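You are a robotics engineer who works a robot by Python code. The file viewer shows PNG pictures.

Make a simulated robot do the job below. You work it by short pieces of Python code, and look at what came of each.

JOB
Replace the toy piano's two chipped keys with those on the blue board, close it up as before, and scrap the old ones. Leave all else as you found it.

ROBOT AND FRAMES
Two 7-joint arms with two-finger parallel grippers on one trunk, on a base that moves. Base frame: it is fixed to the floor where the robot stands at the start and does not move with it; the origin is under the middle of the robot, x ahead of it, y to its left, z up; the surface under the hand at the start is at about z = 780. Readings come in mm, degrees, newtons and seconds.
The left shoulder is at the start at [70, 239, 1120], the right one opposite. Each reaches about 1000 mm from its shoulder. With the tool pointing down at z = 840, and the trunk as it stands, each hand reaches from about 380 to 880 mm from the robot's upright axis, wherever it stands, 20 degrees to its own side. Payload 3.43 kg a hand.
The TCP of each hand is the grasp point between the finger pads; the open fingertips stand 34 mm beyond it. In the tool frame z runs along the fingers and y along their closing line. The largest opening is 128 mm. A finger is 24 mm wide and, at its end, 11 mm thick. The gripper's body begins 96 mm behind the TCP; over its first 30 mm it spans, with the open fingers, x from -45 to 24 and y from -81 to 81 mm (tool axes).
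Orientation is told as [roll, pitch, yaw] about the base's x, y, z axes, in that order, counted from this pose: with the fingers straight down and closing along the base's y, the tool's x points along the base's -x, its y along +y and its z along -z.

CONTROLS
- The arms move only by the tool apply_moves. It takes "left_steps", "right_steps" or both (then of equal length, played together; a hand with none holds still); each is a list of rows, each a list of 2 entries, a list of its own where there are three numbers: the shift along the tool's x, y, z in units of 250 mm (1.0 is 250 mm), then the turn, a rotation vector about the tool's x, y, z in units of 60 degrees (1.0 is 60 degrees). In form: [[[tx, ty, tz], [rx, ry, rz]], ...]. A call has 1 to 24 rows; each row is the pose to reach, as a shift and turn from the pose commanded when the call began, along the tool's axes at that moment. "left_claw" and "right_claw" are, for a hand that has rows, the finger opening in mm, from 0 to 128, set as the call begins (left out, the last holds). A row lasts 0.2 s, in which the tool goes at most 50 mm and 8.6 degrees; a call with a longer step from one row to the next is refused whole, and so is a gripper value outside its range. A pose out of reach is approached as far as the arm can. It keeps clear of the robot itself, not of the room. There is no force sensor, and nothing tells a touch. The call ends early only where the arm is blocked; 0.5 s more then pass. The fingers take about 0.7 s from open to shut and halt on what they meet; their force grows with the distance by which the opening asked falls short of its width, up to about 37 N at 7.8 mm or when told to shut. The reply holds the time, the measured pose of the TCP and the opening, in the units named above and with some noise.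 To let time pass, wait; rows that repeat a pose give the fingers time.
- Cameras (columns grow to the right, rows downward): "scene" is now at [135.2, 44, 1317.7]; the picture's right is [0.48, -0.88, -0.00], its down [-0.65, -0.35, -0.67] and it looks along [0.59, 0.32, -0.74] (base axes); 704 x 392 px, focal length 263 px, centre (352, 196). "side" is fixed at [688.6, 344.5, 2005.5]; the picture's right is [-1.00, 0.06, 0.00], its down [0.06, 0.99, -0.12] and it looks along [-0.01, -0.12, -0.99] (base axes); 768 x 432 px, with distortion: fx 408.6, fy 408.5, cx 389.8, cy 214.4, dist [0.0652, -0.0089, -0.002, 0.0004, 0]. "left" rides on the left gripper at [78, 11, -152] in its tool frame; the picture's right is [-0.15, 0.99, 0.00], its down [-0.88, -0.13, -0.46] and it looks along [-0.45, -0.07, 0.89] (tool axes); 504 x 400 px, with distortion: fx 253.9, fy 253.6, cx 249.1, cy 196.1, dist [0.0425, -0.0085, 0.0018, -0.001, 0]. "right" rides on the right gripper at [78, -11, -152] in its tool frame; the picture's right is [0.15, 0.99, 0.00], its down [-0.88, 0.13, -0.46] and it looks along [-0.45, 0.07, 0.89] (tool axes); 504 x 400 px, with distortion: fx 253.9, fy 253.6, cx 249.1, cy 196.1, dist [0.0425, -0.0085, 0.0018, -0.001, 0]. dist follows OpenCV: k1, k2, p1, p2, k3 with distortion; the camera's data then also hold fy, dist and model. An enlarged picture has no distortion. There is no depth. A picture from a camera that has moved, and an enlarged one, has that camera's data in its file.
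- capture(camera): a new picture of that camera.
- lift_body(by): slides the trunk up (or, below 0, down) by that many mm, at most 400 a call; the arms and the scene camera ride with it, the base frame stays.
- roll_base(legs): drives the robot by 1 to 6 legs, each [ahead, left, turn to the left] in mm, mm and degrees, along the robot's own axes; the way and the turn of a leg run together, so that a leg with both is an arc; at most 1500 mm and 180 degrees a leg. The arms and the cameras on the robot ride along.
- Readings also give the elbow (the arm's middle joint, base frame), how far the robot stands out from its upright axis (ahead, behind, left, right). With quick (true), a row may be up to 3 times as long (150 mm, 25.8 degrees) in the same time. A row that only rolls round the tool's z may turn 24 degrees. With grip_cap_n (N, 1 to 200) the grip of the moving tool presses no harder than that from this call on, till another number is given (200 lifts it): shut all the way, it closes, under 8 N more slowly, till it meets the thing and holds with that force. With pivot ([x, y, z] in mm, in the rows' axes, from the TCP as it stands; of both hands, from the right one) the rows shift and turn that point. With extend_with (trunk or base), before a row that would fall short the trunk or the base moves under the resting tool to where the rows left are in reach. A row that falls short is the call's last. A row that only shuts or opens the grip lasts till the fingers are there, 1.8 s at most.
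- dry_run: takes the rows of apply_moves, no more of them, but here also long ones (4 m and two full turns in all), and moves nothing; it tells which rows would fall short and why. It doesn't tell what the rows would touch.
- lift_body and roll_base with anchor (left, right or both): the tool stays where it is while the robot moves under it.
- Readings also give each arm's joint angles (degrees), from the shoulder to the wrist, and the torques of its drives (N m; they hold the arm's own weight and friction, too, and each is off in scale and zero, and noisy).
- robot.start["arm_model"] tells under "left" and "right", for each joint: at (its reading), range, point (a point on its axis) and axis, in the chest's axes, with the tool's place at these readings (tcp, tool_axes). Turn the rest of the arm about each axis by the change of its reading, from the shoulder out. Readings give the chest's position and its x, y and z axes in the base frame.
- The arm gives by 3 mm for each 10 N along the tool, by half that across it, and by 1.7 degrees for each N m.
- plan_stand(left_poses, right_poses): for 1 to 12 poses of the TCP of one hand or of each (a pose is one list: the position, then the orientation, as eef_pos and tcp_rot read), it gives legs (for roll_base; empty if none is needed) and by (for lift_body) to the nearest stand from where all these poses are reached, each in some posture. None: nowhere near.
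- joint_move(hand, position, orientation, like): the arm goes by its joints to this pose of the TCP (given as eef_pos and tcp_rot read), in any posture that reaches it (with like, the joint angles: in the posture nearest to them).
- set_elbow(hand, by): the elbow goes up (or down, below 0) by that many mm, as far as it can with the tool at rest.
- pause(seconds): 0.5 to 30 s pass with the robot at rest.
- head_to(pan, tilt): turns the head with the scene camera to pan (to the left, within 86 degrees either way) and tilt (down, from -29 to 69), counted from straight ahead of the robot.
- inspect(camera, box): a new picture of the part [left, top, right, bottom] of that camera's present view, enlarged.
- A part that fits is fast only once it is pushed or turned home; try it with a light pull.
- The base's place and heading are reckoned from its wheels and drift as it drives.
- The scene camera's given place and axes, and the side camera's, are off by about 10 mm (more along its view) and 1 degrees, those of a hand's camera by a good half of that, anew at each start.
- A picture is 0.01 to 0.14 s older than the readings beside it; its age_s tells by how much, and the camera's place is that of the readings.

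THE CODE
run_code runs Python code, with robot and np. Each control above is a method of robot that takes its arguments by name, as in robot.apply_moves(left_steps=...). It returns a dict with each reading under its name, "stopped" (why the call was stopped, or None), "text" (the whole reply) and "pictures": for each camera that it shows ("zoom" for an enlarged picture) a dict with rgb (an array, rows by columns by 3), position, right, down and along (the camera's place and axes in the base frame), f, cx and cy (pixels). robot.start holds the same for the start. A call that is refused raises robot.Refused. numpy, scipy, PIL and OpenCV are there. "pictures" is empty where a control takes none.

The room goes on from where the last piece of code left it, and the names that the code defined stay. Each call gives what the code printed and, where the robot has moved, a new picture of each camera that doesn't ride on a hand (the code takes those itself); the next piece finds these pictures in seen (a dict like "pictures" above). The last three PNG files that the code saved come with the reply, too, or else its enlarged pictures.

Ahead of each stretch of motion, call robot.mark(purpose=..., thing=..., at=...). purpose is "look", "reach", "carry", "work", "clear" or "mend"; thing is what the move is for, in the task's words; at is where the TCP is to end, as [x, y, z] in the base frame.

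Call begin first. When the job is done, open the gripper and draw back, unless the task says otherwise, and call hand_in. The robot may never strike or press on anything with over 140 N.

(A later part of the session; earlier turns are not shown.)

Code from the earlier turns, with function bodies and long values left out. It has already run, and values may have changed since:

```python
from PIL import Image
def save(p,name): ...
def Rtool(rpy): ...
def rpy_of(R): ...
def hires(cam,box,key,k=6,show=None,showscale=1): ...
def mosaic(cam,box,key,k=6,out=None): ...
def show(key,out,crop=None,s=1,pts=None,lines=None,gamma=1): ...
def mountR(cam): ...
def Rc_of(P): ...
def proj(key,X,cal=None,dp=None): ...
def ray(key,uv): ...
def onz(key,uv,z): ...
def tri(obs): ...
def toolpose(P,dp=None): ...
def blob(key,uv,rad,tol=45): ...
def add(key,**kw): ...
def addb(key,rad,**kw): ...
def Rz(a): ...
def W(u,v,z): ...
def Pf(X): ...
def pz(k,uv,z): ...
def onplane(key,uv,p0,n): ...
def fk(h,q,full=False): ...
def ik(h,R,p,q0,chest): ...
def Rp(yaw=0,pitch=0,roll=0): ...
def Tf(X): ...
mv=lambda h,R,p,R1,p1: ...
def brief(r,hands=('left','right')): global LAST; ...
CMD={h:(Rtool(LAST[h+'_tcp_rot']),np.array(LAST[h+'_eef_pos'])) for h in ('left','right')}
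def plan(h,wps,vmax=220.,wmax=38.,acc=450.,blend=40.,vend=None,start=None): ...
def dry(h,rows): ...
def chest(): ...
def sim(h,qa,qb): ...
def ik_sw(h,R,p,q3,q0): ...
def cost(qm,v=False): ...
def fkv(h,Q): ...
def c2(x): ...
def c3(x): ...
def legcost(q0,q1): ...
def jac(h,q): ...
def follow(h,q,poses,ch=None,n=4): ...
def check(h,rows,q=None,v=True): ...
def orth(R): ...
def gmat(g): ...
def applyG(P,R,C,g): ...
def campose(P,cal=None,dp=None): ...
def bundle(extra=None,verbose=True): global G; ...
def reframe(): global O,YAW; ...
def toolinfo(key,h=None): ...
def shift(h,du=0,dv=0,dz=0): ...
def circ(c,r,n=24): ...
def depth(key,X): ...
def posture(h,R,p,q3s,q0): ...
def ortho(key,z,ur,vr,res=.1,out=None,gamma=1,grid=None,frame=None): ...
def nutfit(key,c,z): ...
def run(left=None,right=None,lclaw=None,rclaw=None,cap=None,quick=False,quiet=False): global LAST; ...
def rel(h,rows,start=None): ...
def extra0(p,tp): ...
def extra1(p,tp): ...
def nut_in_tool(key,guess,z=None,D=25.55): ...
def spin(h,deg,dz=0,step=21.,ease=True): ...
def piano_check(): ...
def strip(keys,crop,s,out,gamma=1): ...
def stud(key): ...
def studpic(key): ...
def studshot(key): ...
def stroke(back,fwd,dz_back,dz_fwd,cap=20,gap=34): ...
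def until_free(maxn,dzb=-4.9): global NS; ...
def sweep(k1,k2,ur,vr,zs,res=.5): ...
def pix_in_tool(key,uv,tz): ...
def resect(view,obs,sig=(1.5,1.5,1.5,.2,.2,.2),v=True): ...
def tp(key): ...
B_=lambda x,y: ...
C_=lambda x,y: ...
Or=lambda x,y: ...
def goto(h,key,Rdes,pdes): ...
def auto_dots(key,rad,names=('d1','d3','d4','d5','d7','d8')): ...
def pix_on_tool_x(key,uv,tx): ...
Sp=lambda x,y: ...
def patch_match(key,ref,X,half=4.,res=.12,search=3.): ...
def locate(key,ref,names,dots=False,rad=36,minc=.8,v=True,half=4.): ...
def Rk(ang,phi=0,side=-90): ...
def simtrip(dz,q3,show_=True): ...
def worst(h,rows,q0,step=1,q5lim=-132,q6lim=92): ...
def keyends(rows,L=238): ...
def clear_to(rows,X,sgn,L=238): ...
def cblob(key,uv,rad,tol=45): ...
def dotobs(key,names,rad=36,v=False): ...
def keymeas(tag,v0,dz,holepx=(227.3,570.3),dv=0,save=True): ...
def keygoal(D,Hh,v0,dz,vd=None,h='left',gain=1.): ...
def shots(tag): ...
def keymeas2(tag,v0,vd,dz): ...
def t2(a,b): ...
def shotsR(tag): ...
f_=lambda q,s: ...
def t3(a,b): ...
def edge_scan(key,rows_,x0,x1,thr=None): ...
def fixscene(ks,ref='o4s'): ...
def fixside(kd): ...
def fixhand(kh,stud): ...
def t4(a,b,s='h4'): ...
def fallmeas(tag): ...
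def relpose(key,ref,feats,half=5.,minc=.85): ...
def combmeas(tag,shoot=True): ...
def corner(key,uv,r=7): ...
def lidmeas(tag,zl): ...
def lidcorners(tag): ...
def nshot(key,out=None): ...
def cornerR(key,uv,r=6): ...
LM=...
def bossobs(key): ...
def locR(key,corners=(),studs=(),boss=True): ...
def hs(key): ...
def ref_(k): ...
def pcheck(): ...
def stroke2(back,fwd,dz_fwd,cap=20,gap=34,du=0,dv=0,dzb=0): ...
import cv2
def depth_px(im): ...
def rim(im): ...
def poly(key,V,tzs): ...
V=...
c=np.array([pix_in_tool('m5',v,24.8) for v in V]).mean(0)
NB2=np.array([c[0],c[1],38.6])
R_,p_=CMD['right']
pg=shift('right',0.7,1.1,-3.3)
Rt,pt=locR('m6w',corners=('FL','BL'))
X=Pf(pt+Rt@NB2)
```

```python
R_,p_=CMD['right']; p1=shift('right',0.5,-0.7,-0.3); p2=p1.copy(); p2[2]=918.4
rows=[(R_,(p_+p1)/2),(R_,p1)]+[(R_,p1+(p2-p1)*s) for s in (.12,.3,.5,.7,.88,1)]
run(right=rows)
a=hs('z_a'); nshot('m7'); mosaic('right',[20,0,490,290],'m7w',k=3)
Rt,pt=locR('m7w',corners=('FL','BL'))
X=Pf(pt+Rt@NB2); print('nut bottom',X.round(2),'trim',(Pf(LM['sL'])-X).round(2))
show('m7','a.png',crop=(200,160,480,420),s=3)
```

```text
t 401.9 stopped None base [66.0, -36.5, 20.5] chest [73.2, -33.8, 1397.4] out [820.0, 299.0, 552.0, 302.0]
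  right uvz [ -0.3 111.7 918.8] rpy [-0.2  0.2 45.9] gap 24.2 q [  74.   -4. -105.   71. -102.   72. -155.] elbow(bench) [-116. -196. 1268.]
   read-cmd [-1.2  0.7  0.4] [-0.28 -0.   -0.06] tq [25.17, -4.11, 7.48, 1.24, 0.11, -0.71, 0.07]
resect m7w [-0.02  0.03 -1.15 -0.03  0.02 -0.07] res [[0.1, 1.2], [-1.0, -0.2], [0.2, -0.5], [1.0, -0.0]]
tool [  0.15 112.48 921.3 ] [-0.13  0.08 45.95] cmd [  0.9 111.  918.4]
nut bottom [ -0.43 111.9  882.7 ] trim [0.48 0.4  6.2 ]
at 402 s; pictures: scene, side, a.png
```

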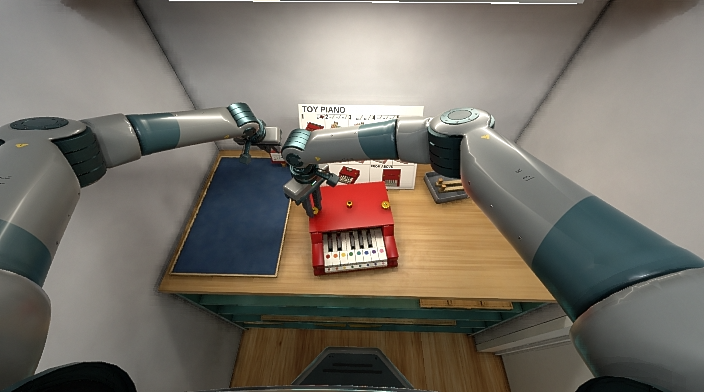

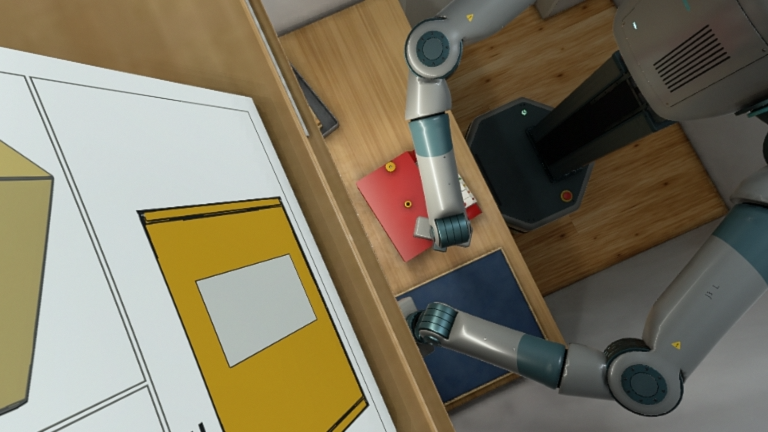

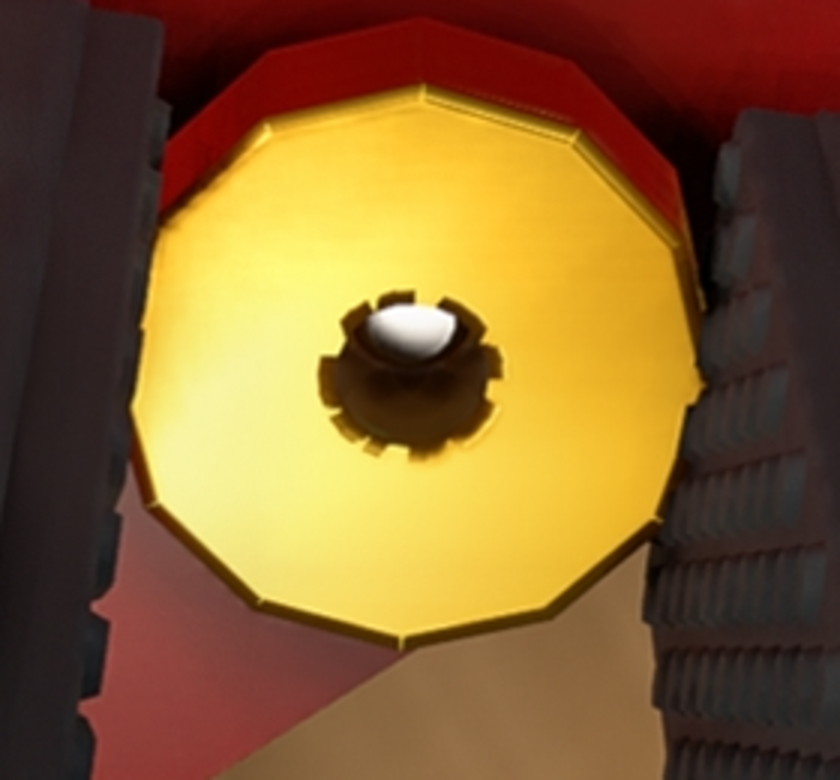

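```python
robot.mark(purpose='work',thing='second brass nut',at=W(0.4,110.5,913.6).round(1).tolist())
R_,p_=CMD['right']; off=np.array([0.7,0,0]); ax=R_@off
rows=[(Ri,pi+ax-Ri@off) for Ri,pi in spin('right',-306,dz=-1.8)]; assert check('right',rows)[0]
run(right=rows,cap=20); b=hs('z_b'); nshot('m8')
Image.fromarray(np.hstack([rim(a),rim(b),rim(ref_('r11'))])).save('cmp.png'); show('m8','a.png',crop=(200,160,480,420),s=2)
pcheck()
```

```text
right 16 rows; end q [  53.   -5.  -71.   69. -133.   94.  138.] margins [97. 18. 43. 67. 31. 21. 26.] elbow b -202.0 -188.0 zmin 1149.0 end elbow [-174. -188. 1149.]
t 405.7 stopped None base [66.0, -36.5, 20.5] chest [73.2, -34.0, 1394.7] out [820.0, 299.0, 552.0, 303.0]
  right uvz [ -0.9 111.  918.7] rpy [  0.1   0.3 100.4] gap 24.5 q [  53.   -5.  -71.   71. -132.   95.  139.] elbow(bench) [-171. -193. 1150.]
   read-cmd [-1.1 -0.1  2.1] [-0.31  0.05  0.44] tq [21.27, -9.11, 5.37, 6.1, 0.76, -1.07, 0.16]
piano dots moved []
at 406 s; pictures: scene, side, cmp.png, a.png
```

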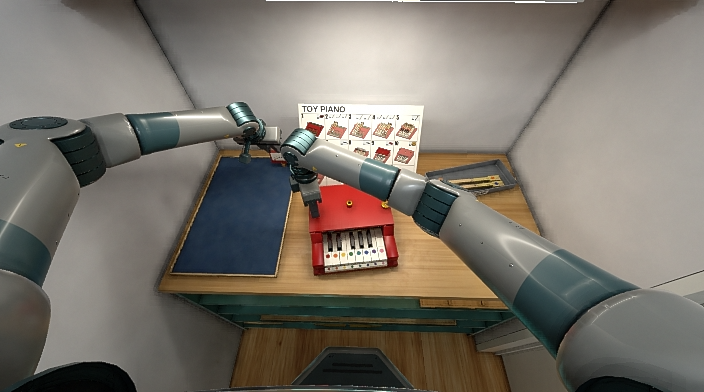

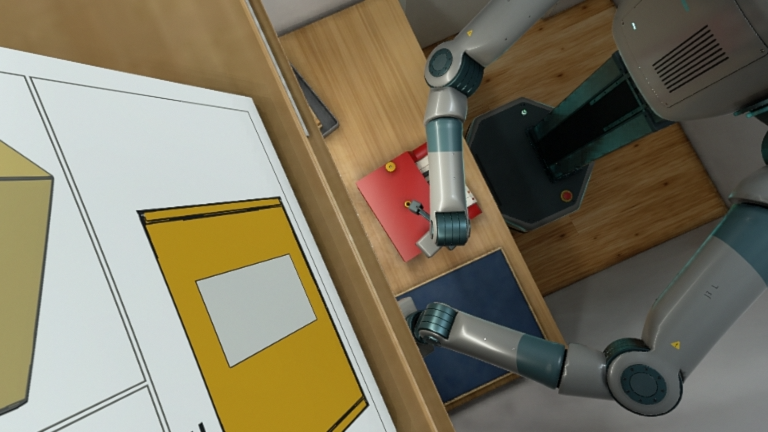

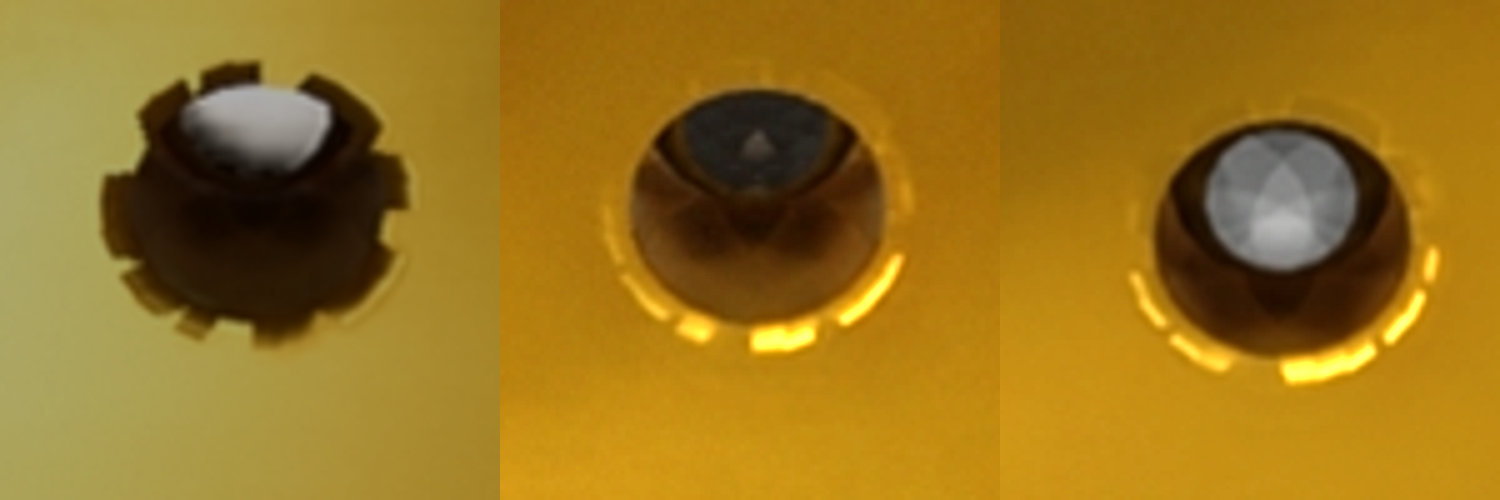

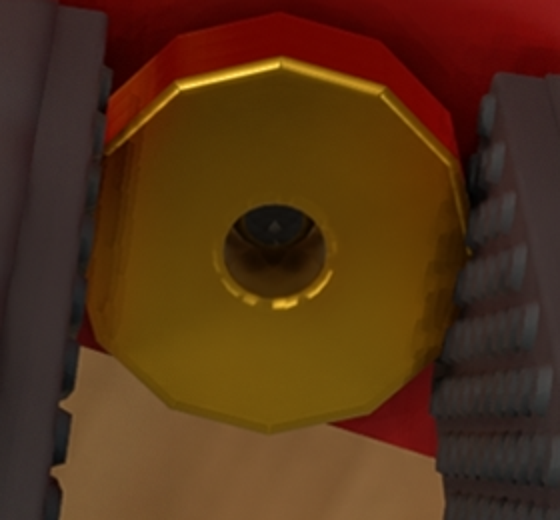

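```python
print(Pf(CMD['right'][1]))
a,b=stroke2(300,-300,-0.83,du=0.1,dv=-0.7,dzb=0.2)
Image.fromarray(np.hstack([rim(a),rim(b),rim(ref_('r11'))])).save('cmp.png'); show('z_open','a.png')
```

```text
[  0.29218542 111.18582757 916.6       ]
open: nut in tool [ 1.58 -0.19 21.53]
gap 26.0 q [73.8, -4.0, -105.7, 70.9, -101.4, 71.3, -148.9]
t 414.6 stopped None base [66.1, -36.5, 20.5] chest [73.2, -33.7, 1394.6] out [821.0, 299.0, 552.0, 302.0]
  right uvz [  0.3 112.7 916.9] rpy [-0.2  0.2 99.8] gap 26.0 q [  53.   -4.  -72.   71. -132.   95.  140.] elbow(bench) [-171. -194. 1150.]
   read-cmd [-0.1  2.2  0.9] [-0.16 -0.23 -0.16] tq [24.28, -8.16, 7.03, 6.13, 0.56, -0.17, 0.19]
at 415 s; pictures: scene, side, cmp.png, a.png
```

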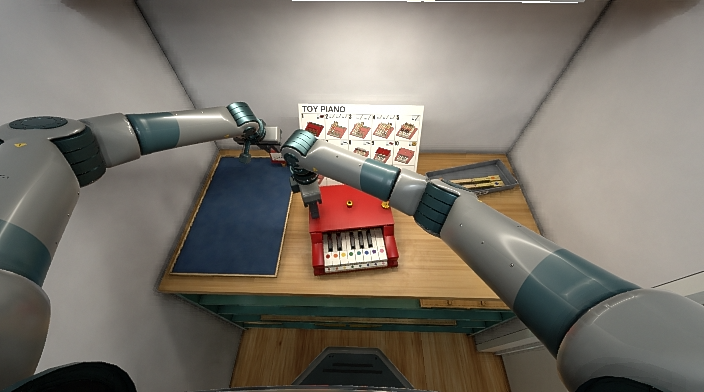

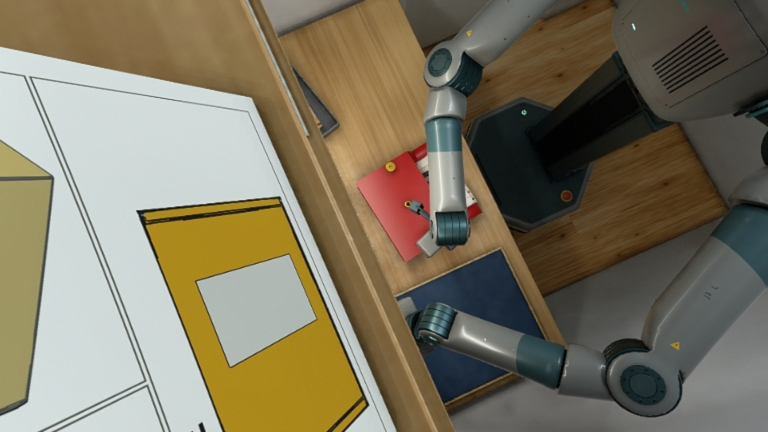

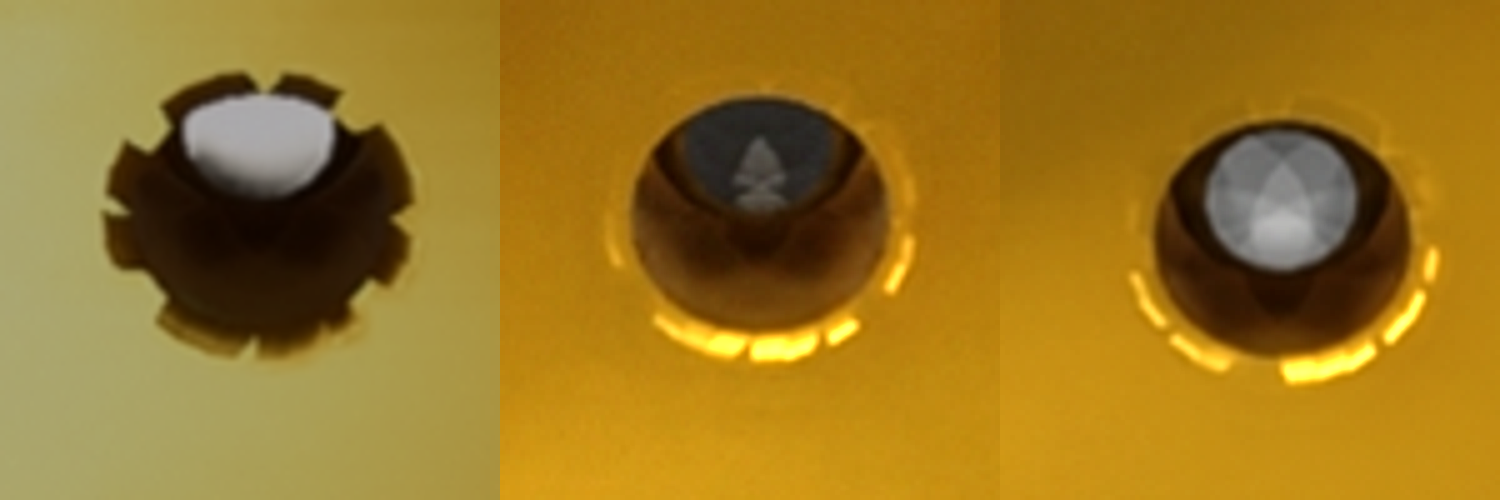

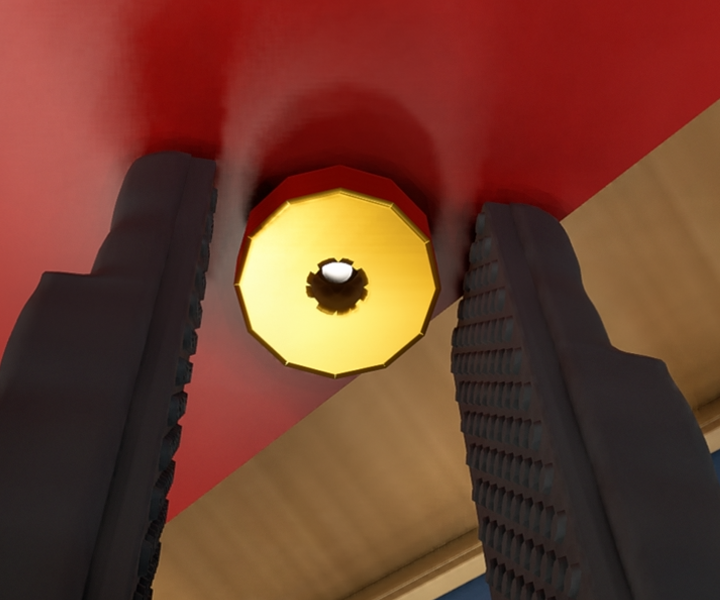

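```python
a1,b1=stroke2(300,-300,-0.83)
a,b=stroke2(300,-300,-0.83)
Image.fromarray(np.hstack([rim(b1),rim(a),rim(b),rim(ref_('r11'))])).save('cmp.png'); show('z_open','a.png')
```

```text
open: nut in tool [ 4.24 -1.22 13.89]
gap 26.0 q [74.1, -4.0, -106.0, 70.9, -101.2, 71.1, -148.9]
t 423.4 stopped None base [66.0, -36.5, 20.5] chest [73.2, -32.9, 1394.4] out [820.0, 299.0, 552.0, 301.0]
  right uvz [  0.  112.1 915.6] rpy [ 0.1  0.2 99.8] gap 25.9 q [  54.   -4.  -74.   70. -130.   94.  140.] elbow(bench) [-169. -193. 1154.]
   read-cmd [-0.4  1.6  0.5] [-0.21  0.06 -0.16] tq [27.13, -5.88, 7.58, 5.42, -0.72, -0.34, 0.17]
open: nut in tool [ 0.12 -0.24 23.41]
gap 24.5 q [74.3, -4.2, -106.6, 70.8, -100.7, 70.7, -148.8]
t 432.4 stopped None base [66.0, -36.5, 20.5] chest [73.0, -32.9, 1394.4] out [820.0, 299.0, 552.0, 302.0]
  right uvz [ -1.1 111.4 912.9] rpy [ 0.2  0.3 99.7] gap 24.5 q [  54.   -4.  -74.   70. -130.   93.  141.] elbow(bench) [-169. -193. 1156.]
   read-cmd [-1.5  0.9 -1.4] [-0.33  0.15 -0.26] tq [27.14, -8.41, 8.06, 5.99, -0.14, -0.63, 0.18]
at 432 s; pictures: scene, side, cmp.png, a.png
```

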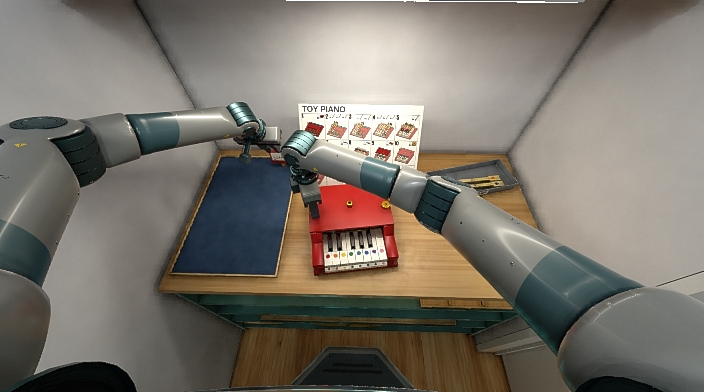

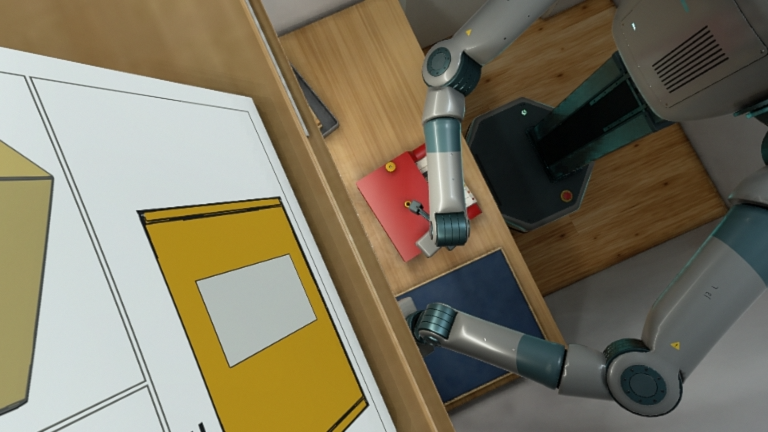

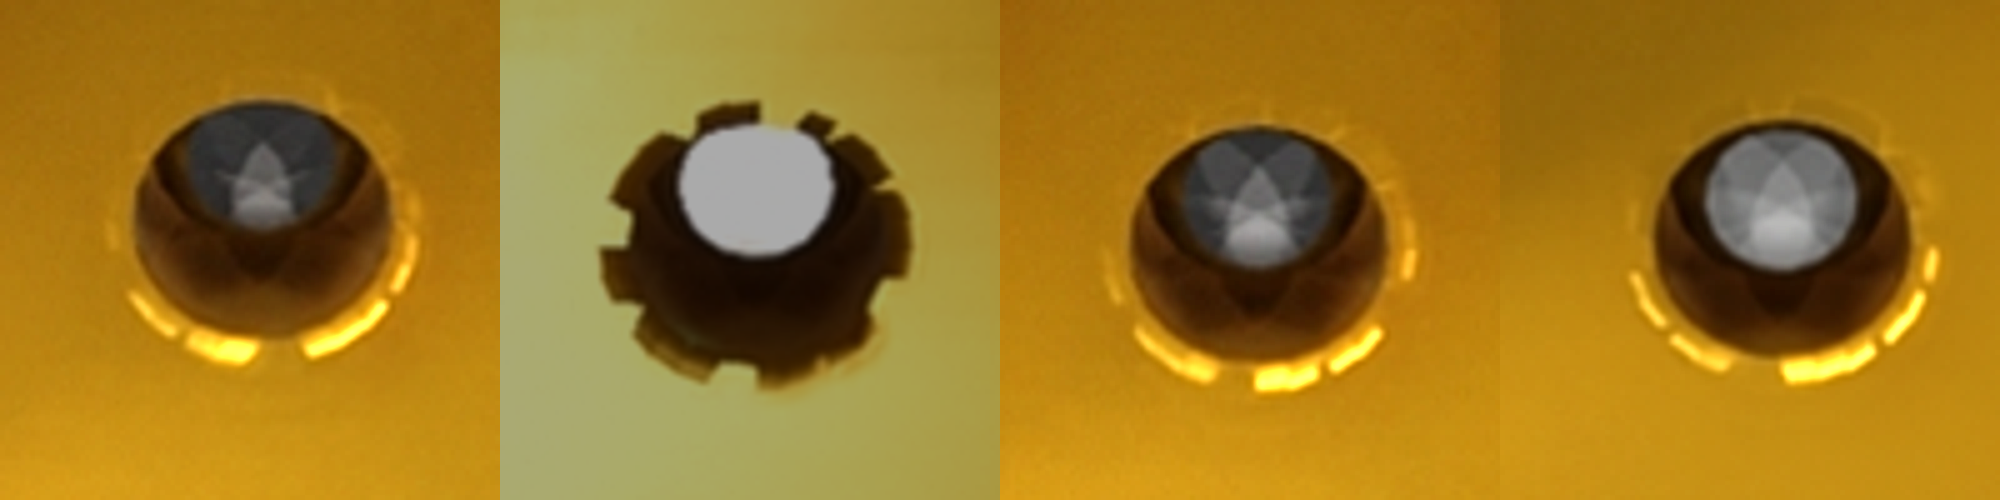

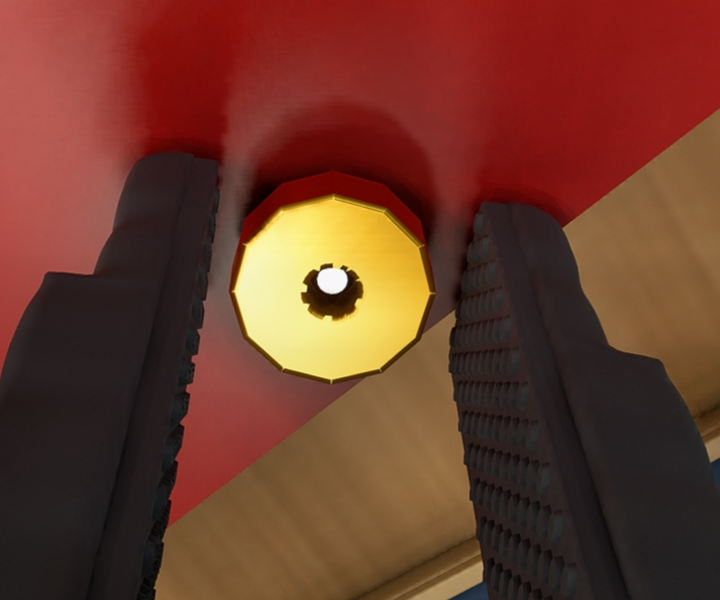

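```python
from scipy.ndimage import map_coordinates, gaussian_filter1d
def ringprof(im):
    f=im.astype(float); lum=f[...,0]; bg=np.median(lum)
    m=(lum<0.62*bg)|(f[...,2]>0.6*f[...,0]); n,lab,st,ce=cv2.connectedComponentsWithStats(m.astype(np.uint8)); k=lab[230,260]
    cs,_=cv2.findContours((lab==k).astype(np.uint8),cv2.RETR_EXTERNAL,cv2.CHAIN_APPROX_NONE); (ex,ey),(A,B),ang=cv2.fitEllipse(max(cs,key=len))
    col=f[:,int(ex)-10:int(ex)+11].mean(1); bl=gaussian_filter1d(col[:,2],1.5); d=np.gradient(bl); y=int(ey)-40+np.argmin(d[int(ey)-40:int(ey)+70])
    th=np.radians(np.arange(360)); rr=np.linspace(1.0,1.3,24)
    P=np.stack([map_coordinates(f[...,c],[ey+rr[:,None]*117*np.sin(th),ex+rr[:,None]*128*np.cos(th)],order=1) for c in range(3)],-1)
    return (round(ex,1),round(ey,1),round(A),round(B)),round(y-ey,1),np.clip(P/bg*150,0,255)
ims=[('b1',b1),('b',b),('r11',ref_('r11')),('r5',ref_('r5')),('N1fin',ref_('z_fin'))]; out=[]
for nm,im in ims:
    e,dy,P=ringprof(im); print(nm,e,dy); out+= [P,np.zeros((3,360,3))]
Image.fromarray(np.vstack(out).astype(np.uint8)).resize((1440,135*4),Image.BICUBIC).save('cmp.png')
```

```text
b1 (261.0, 205.8, 208, 244) 23.2
b (257.2, 236.2, 218, 246) 28.8
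r11 (280.9, 235.3, 229, 252) 33.7
r5 (259.6, 208.6, 236, 256) 32.4
N1fin (246.3, 265.3, 258, 283) 34.7
at 432 s; pictures: cmp.png
```

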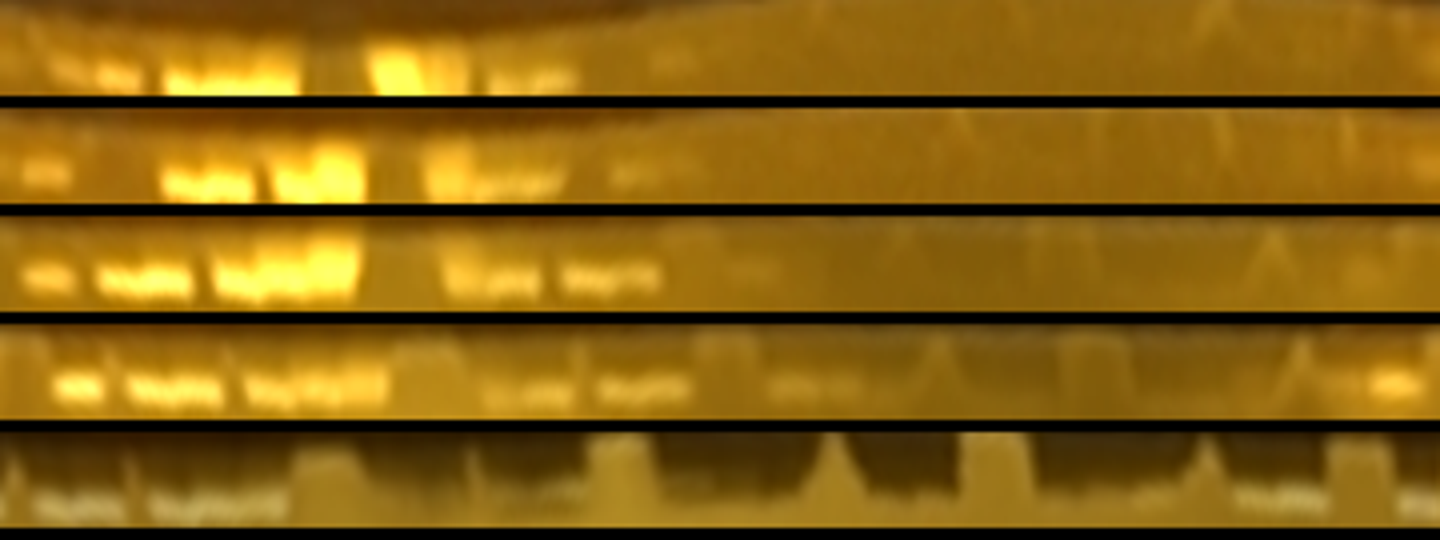

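```python
a,b=stroke2(135,-70,-0.2,cap=22)
Image.fromarray(np.hstack([rim(a),rim(b),rim(ref_('r11'))])).save('cmp.png')
print(ringprof(b)[:2])
```

```text
open: nut in tool [-2.14 -0.27 25.95]
gap 24.3 q [66.2, -3.0, -93.3, 70.1, -112.1, 80.4, 12.7]
t 437.4 stopped None base [66.1, -36.5, 20.5] chest [73.3, -32.9, 1394.5] out [821.0, 299.0, 552.0, 300.0]
  right uvz [  1.7 111.3 913.6] rpy [  0.1  -0.1 165. ] gap 24.3 q [  61.   -3.  -84.   70. -120.   87.   80.] elbow(bench) [-145. -204. 1188.]
   read-cmd [ 1.3  0.8 -0.5] [-0.07  0.12  0.04] tq [25.05, -6.6, 7.72, 5.2, 0.51, -0.25, 0.14]
((252.6, 275.2, 256, 288), np.float64(28.8))
at 437 s; pictures: scene, side, cmp.png
```

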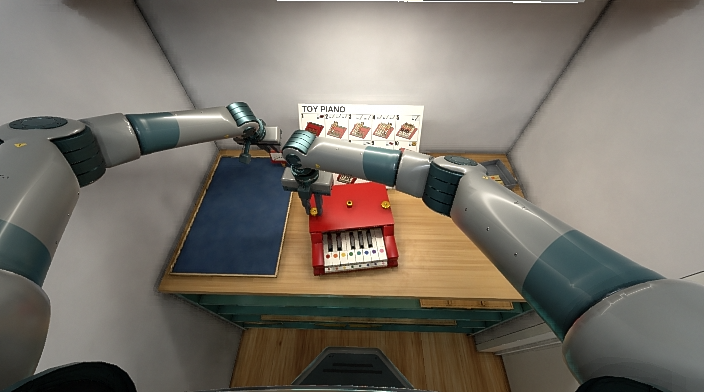

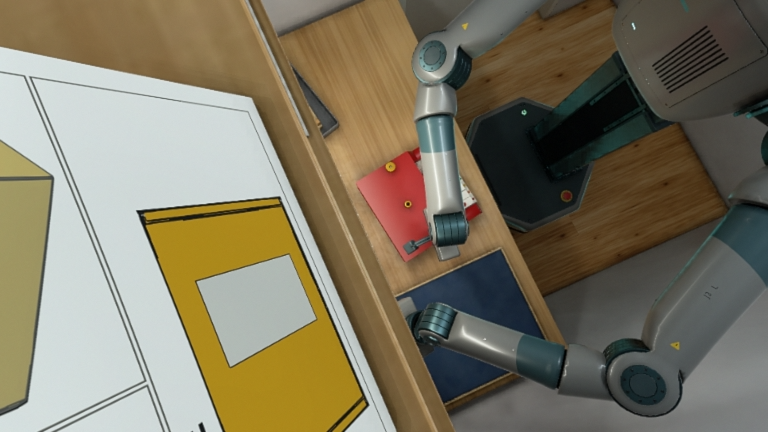

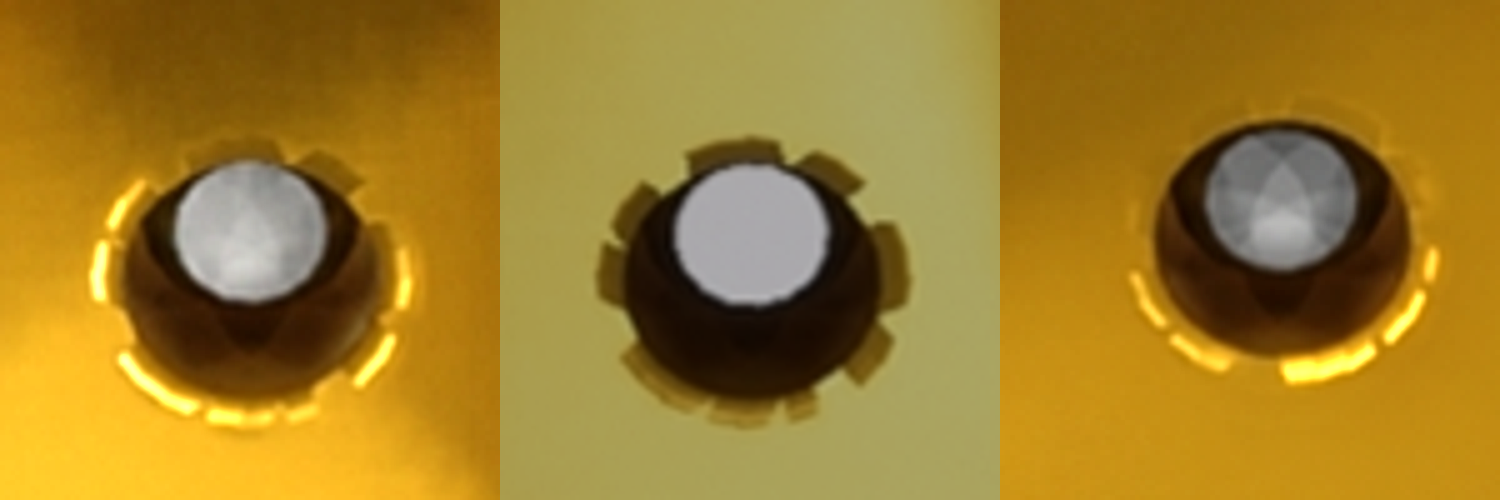

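```python
a=b
rows=spin('right',-35,dz=-0.1,step=10); print(check('right',rows,v=False)[0])
run(right=rows); b=hs('z_b')
Image.fromarray(np.hstack([rim(a),rim(b),rim(ref_('r11'))])).save('cmp.png')
print(ringprof(b)[:2])
```

```text
True
t 438.8 stopped None base [66.0, -36.5, 20.5] chest [71.1, -34.7, 1394.9] out [820.0, 299.0, 552.0, 301.0]
  right uvz [  0.7 111.2 913.5] rpy [  0.   -0.2 130.2] gap 24.3 q [  58.   -3.  -79.   70. -125.   90.  113.] elbow(bench) [-155. -202. 1169.]
   read-cmd [ 0.3  0.7 -0.5] [0.15 0.13 0.24] tq [25.48, -7.27, 7.63, 5.26, 0.3, -0.37, 0.15]
((252.0, 277.8, 237, 259), np.float64(27.2))
at 439 s; pictures: scene, side, cmp.png
```

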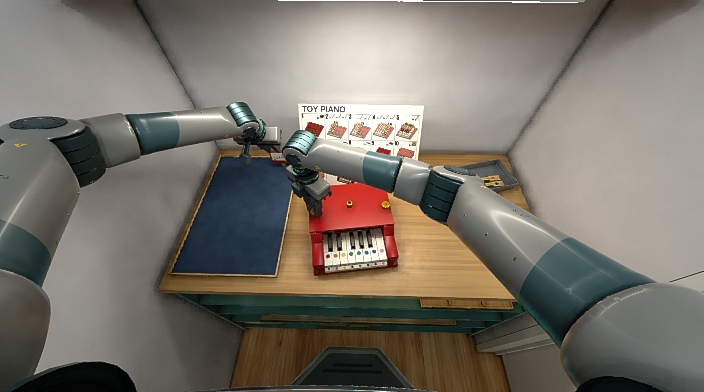

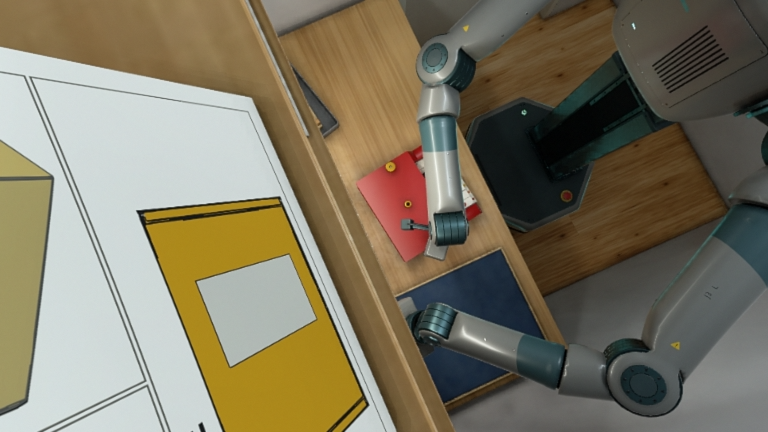

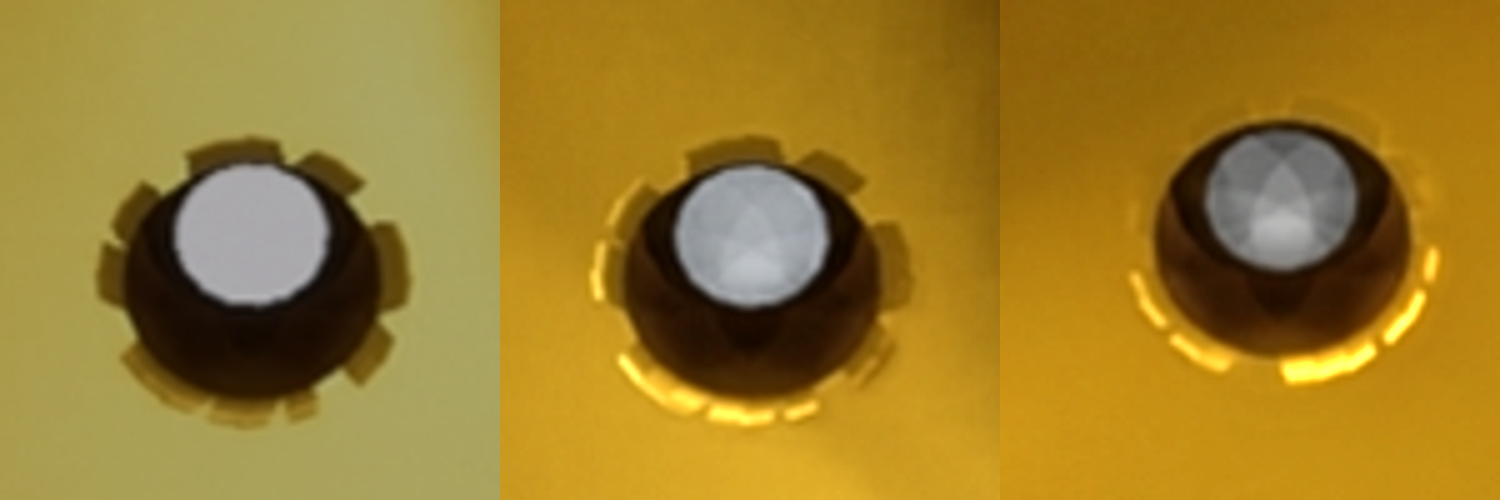

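```python
a=b
rows=spin('right',-42,dz=-0.1,step=12); print(check('right',rows)[0])
run(right=rows); b=hs('z_b')
Image.fromarray(np.hstack([rim(a),rim(b),rim(ref_('r11'))])).save('cmp.png')
print(ringprof(b)[:2])
```

```text
right 5 rows; end q [  54.   -5.  -72.   68. -131.   93.  151.] margins [113.  18.  69.  66.  33.  22.  21.] elbow b -196.0 -190.0 zmin 1153.0 end elbow [-172. -190. 1153.]
True
t 440.2 stopped None base [66.0, -36.5, 20.5] chest [71.3, -35.0, 1394.9] out [821.0, 299.0, 552.0, 302.0]
  right uvz [ -1.1 108.8 913.1] rpy [ 0.1  0.  88. ] gap 24.3 q [  54.   -4.  -73.   71. -131.   94.  152.] elbow(bench) [-169. -198. 1151.]
   read-cmd [-1.5 -1.7 -0.8] [0.   0.1  0.04] tq [24.08, -9.78, 6.66, 6.54, 0.62, -0.71, 0.17]
((250.2, 274.2, 223, 249), np.float64(31.8))
at 440 s; pictures: scene, side, cmp.png
```

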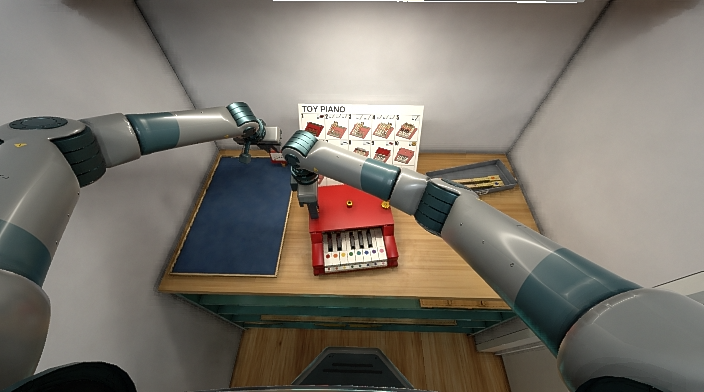

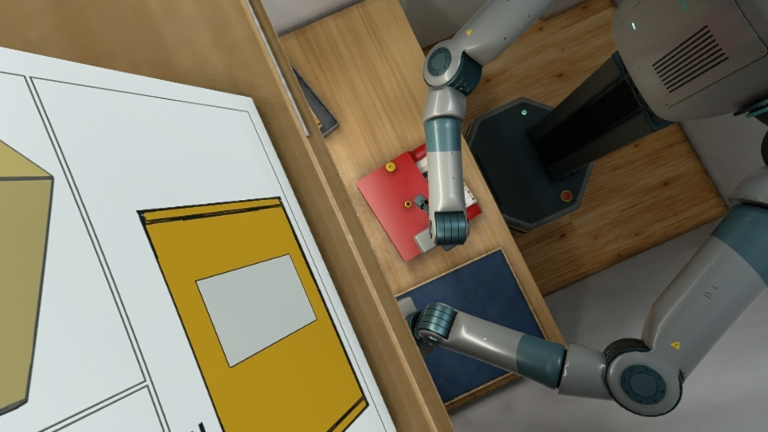

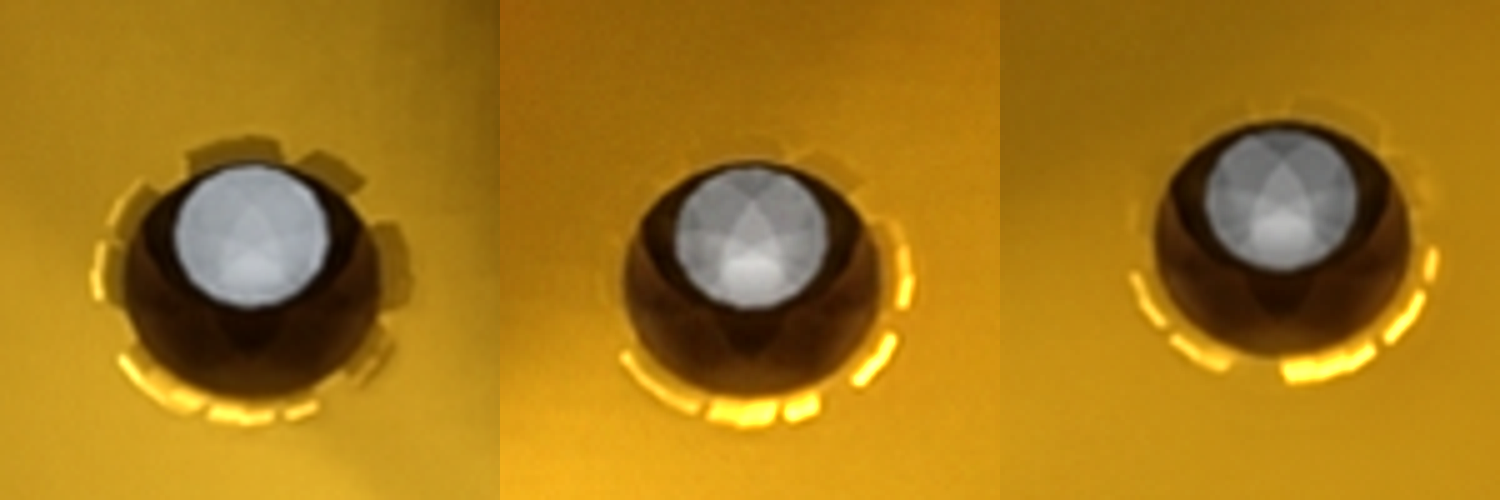

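```python
a,b=stroke2(180,-85,-0.15,cap=22,dzb=0.3)
Image.fromarray(np.hstack([rim(a),rim(b),rim(ref_('r11'))])).save('cmp.png')
pcheck()
```

```text
open: nut in tool [-2.04  0.79 27.6 ]
gap 24.6 q [68.1, -3.1, -96.8, 70.5, -109.5, 78.0, -19.1]
t 445.8 stopped None base [66.0, -36.5, 20.5] chest [74.2, -32.9, 1395.0] out [821.0, 299.0, 553.0, 300.0]
  right uvz [  1.3 111.7 913.4] rpy [   0.     0.1 -177.1] gap 24.6 q [  62.   -3.  -87.   71. -118.   85.   63.] elbow(bench) [-141. -203. 1198.]
   read-cmd [ 0.9  1.2 -0.7] [ 0.01 -0.1  -0.06] tq [24.74, -5.68, 8.2, 4.96, 0.75, 0.08, 0.27]
piano dots moved []
at 446 s; pictures: scene, side, cmp.png
```

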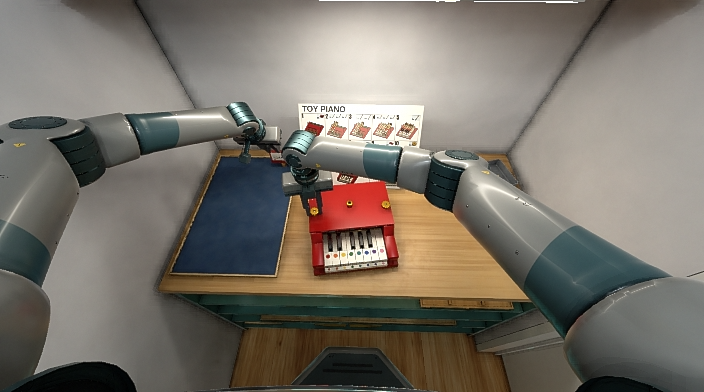

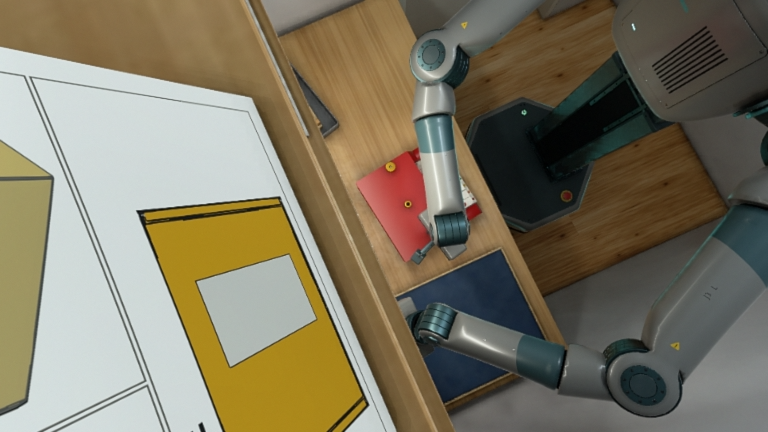

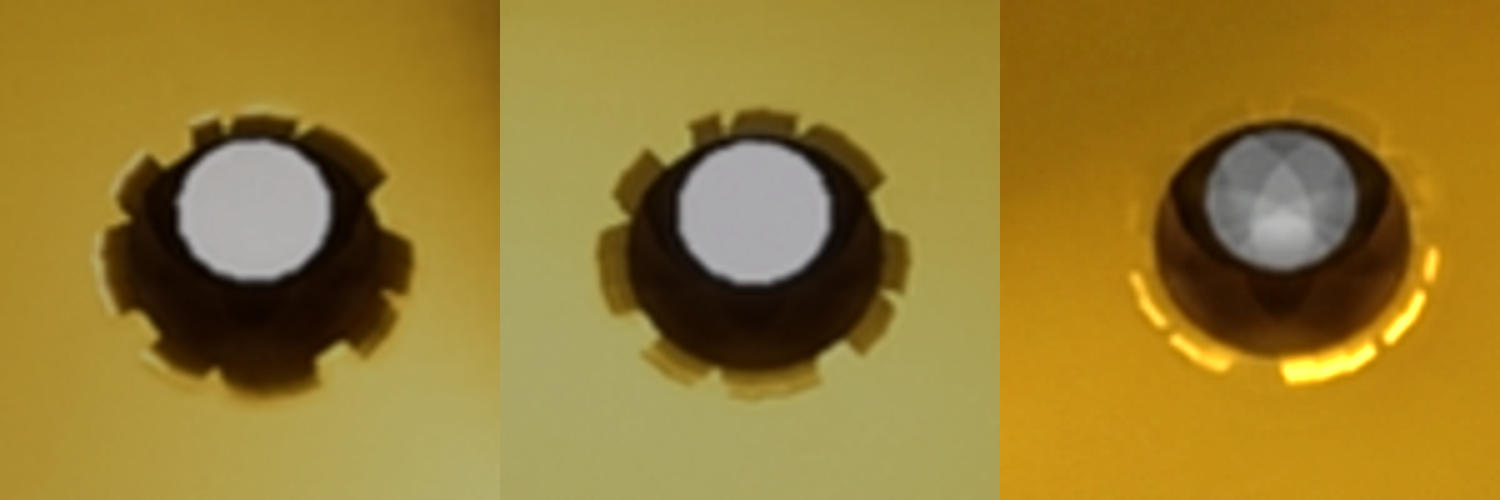

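```python
a=b
rows=[CMD['right']]+spin('right',-30,dz=0,step=8); print(check('right',rows)[0])
run(right=rows,rclaw=0,cap=32); b=hs('z_b')
Image.fromarray(np.hstack([rim(a),rim(b),rim(ref_('r11'))])).save('cmp.png')
mosaic('right',[20,0,490,290],'m9w',k=3); show('m9w','a.png',pts=[proj('m9w',LM[k]) for k in ('boss','FL','FR','sL')])
```

```text
right 6 rows; end q [  60.   -3.  -83.   69. -121.   87.   91.] margins [108.  20.  60.  67.  43.  28.  81.] elbow b -201.0 -200.0 zmin 1184.0 end elbow [-147. -200. 1184.]
True
t 447.4 stopped None base [66.0, -36.5, 20.5] chest [74.5, -33.1, 1395.0] out [821.0, 299.0, 553.0, 300.0]
  right uvz [  1.3 111.4 913.4] rpy [  0.1   0.2 153. ] gap 24.2 q [  60.   -3.  -83.   71. -122.   88.   92.] elbow(bench) [-149. -204. 1183.]
   read-cmd [ 0.9  0.9 -0.7] [-0.18 -0.13  0.04] tq [24.02, -7.91, 7.63, 5.53, 1.1, 0.05, 0.29]
at 447 s; pictures: scene, side, cmp.png, a.png
```

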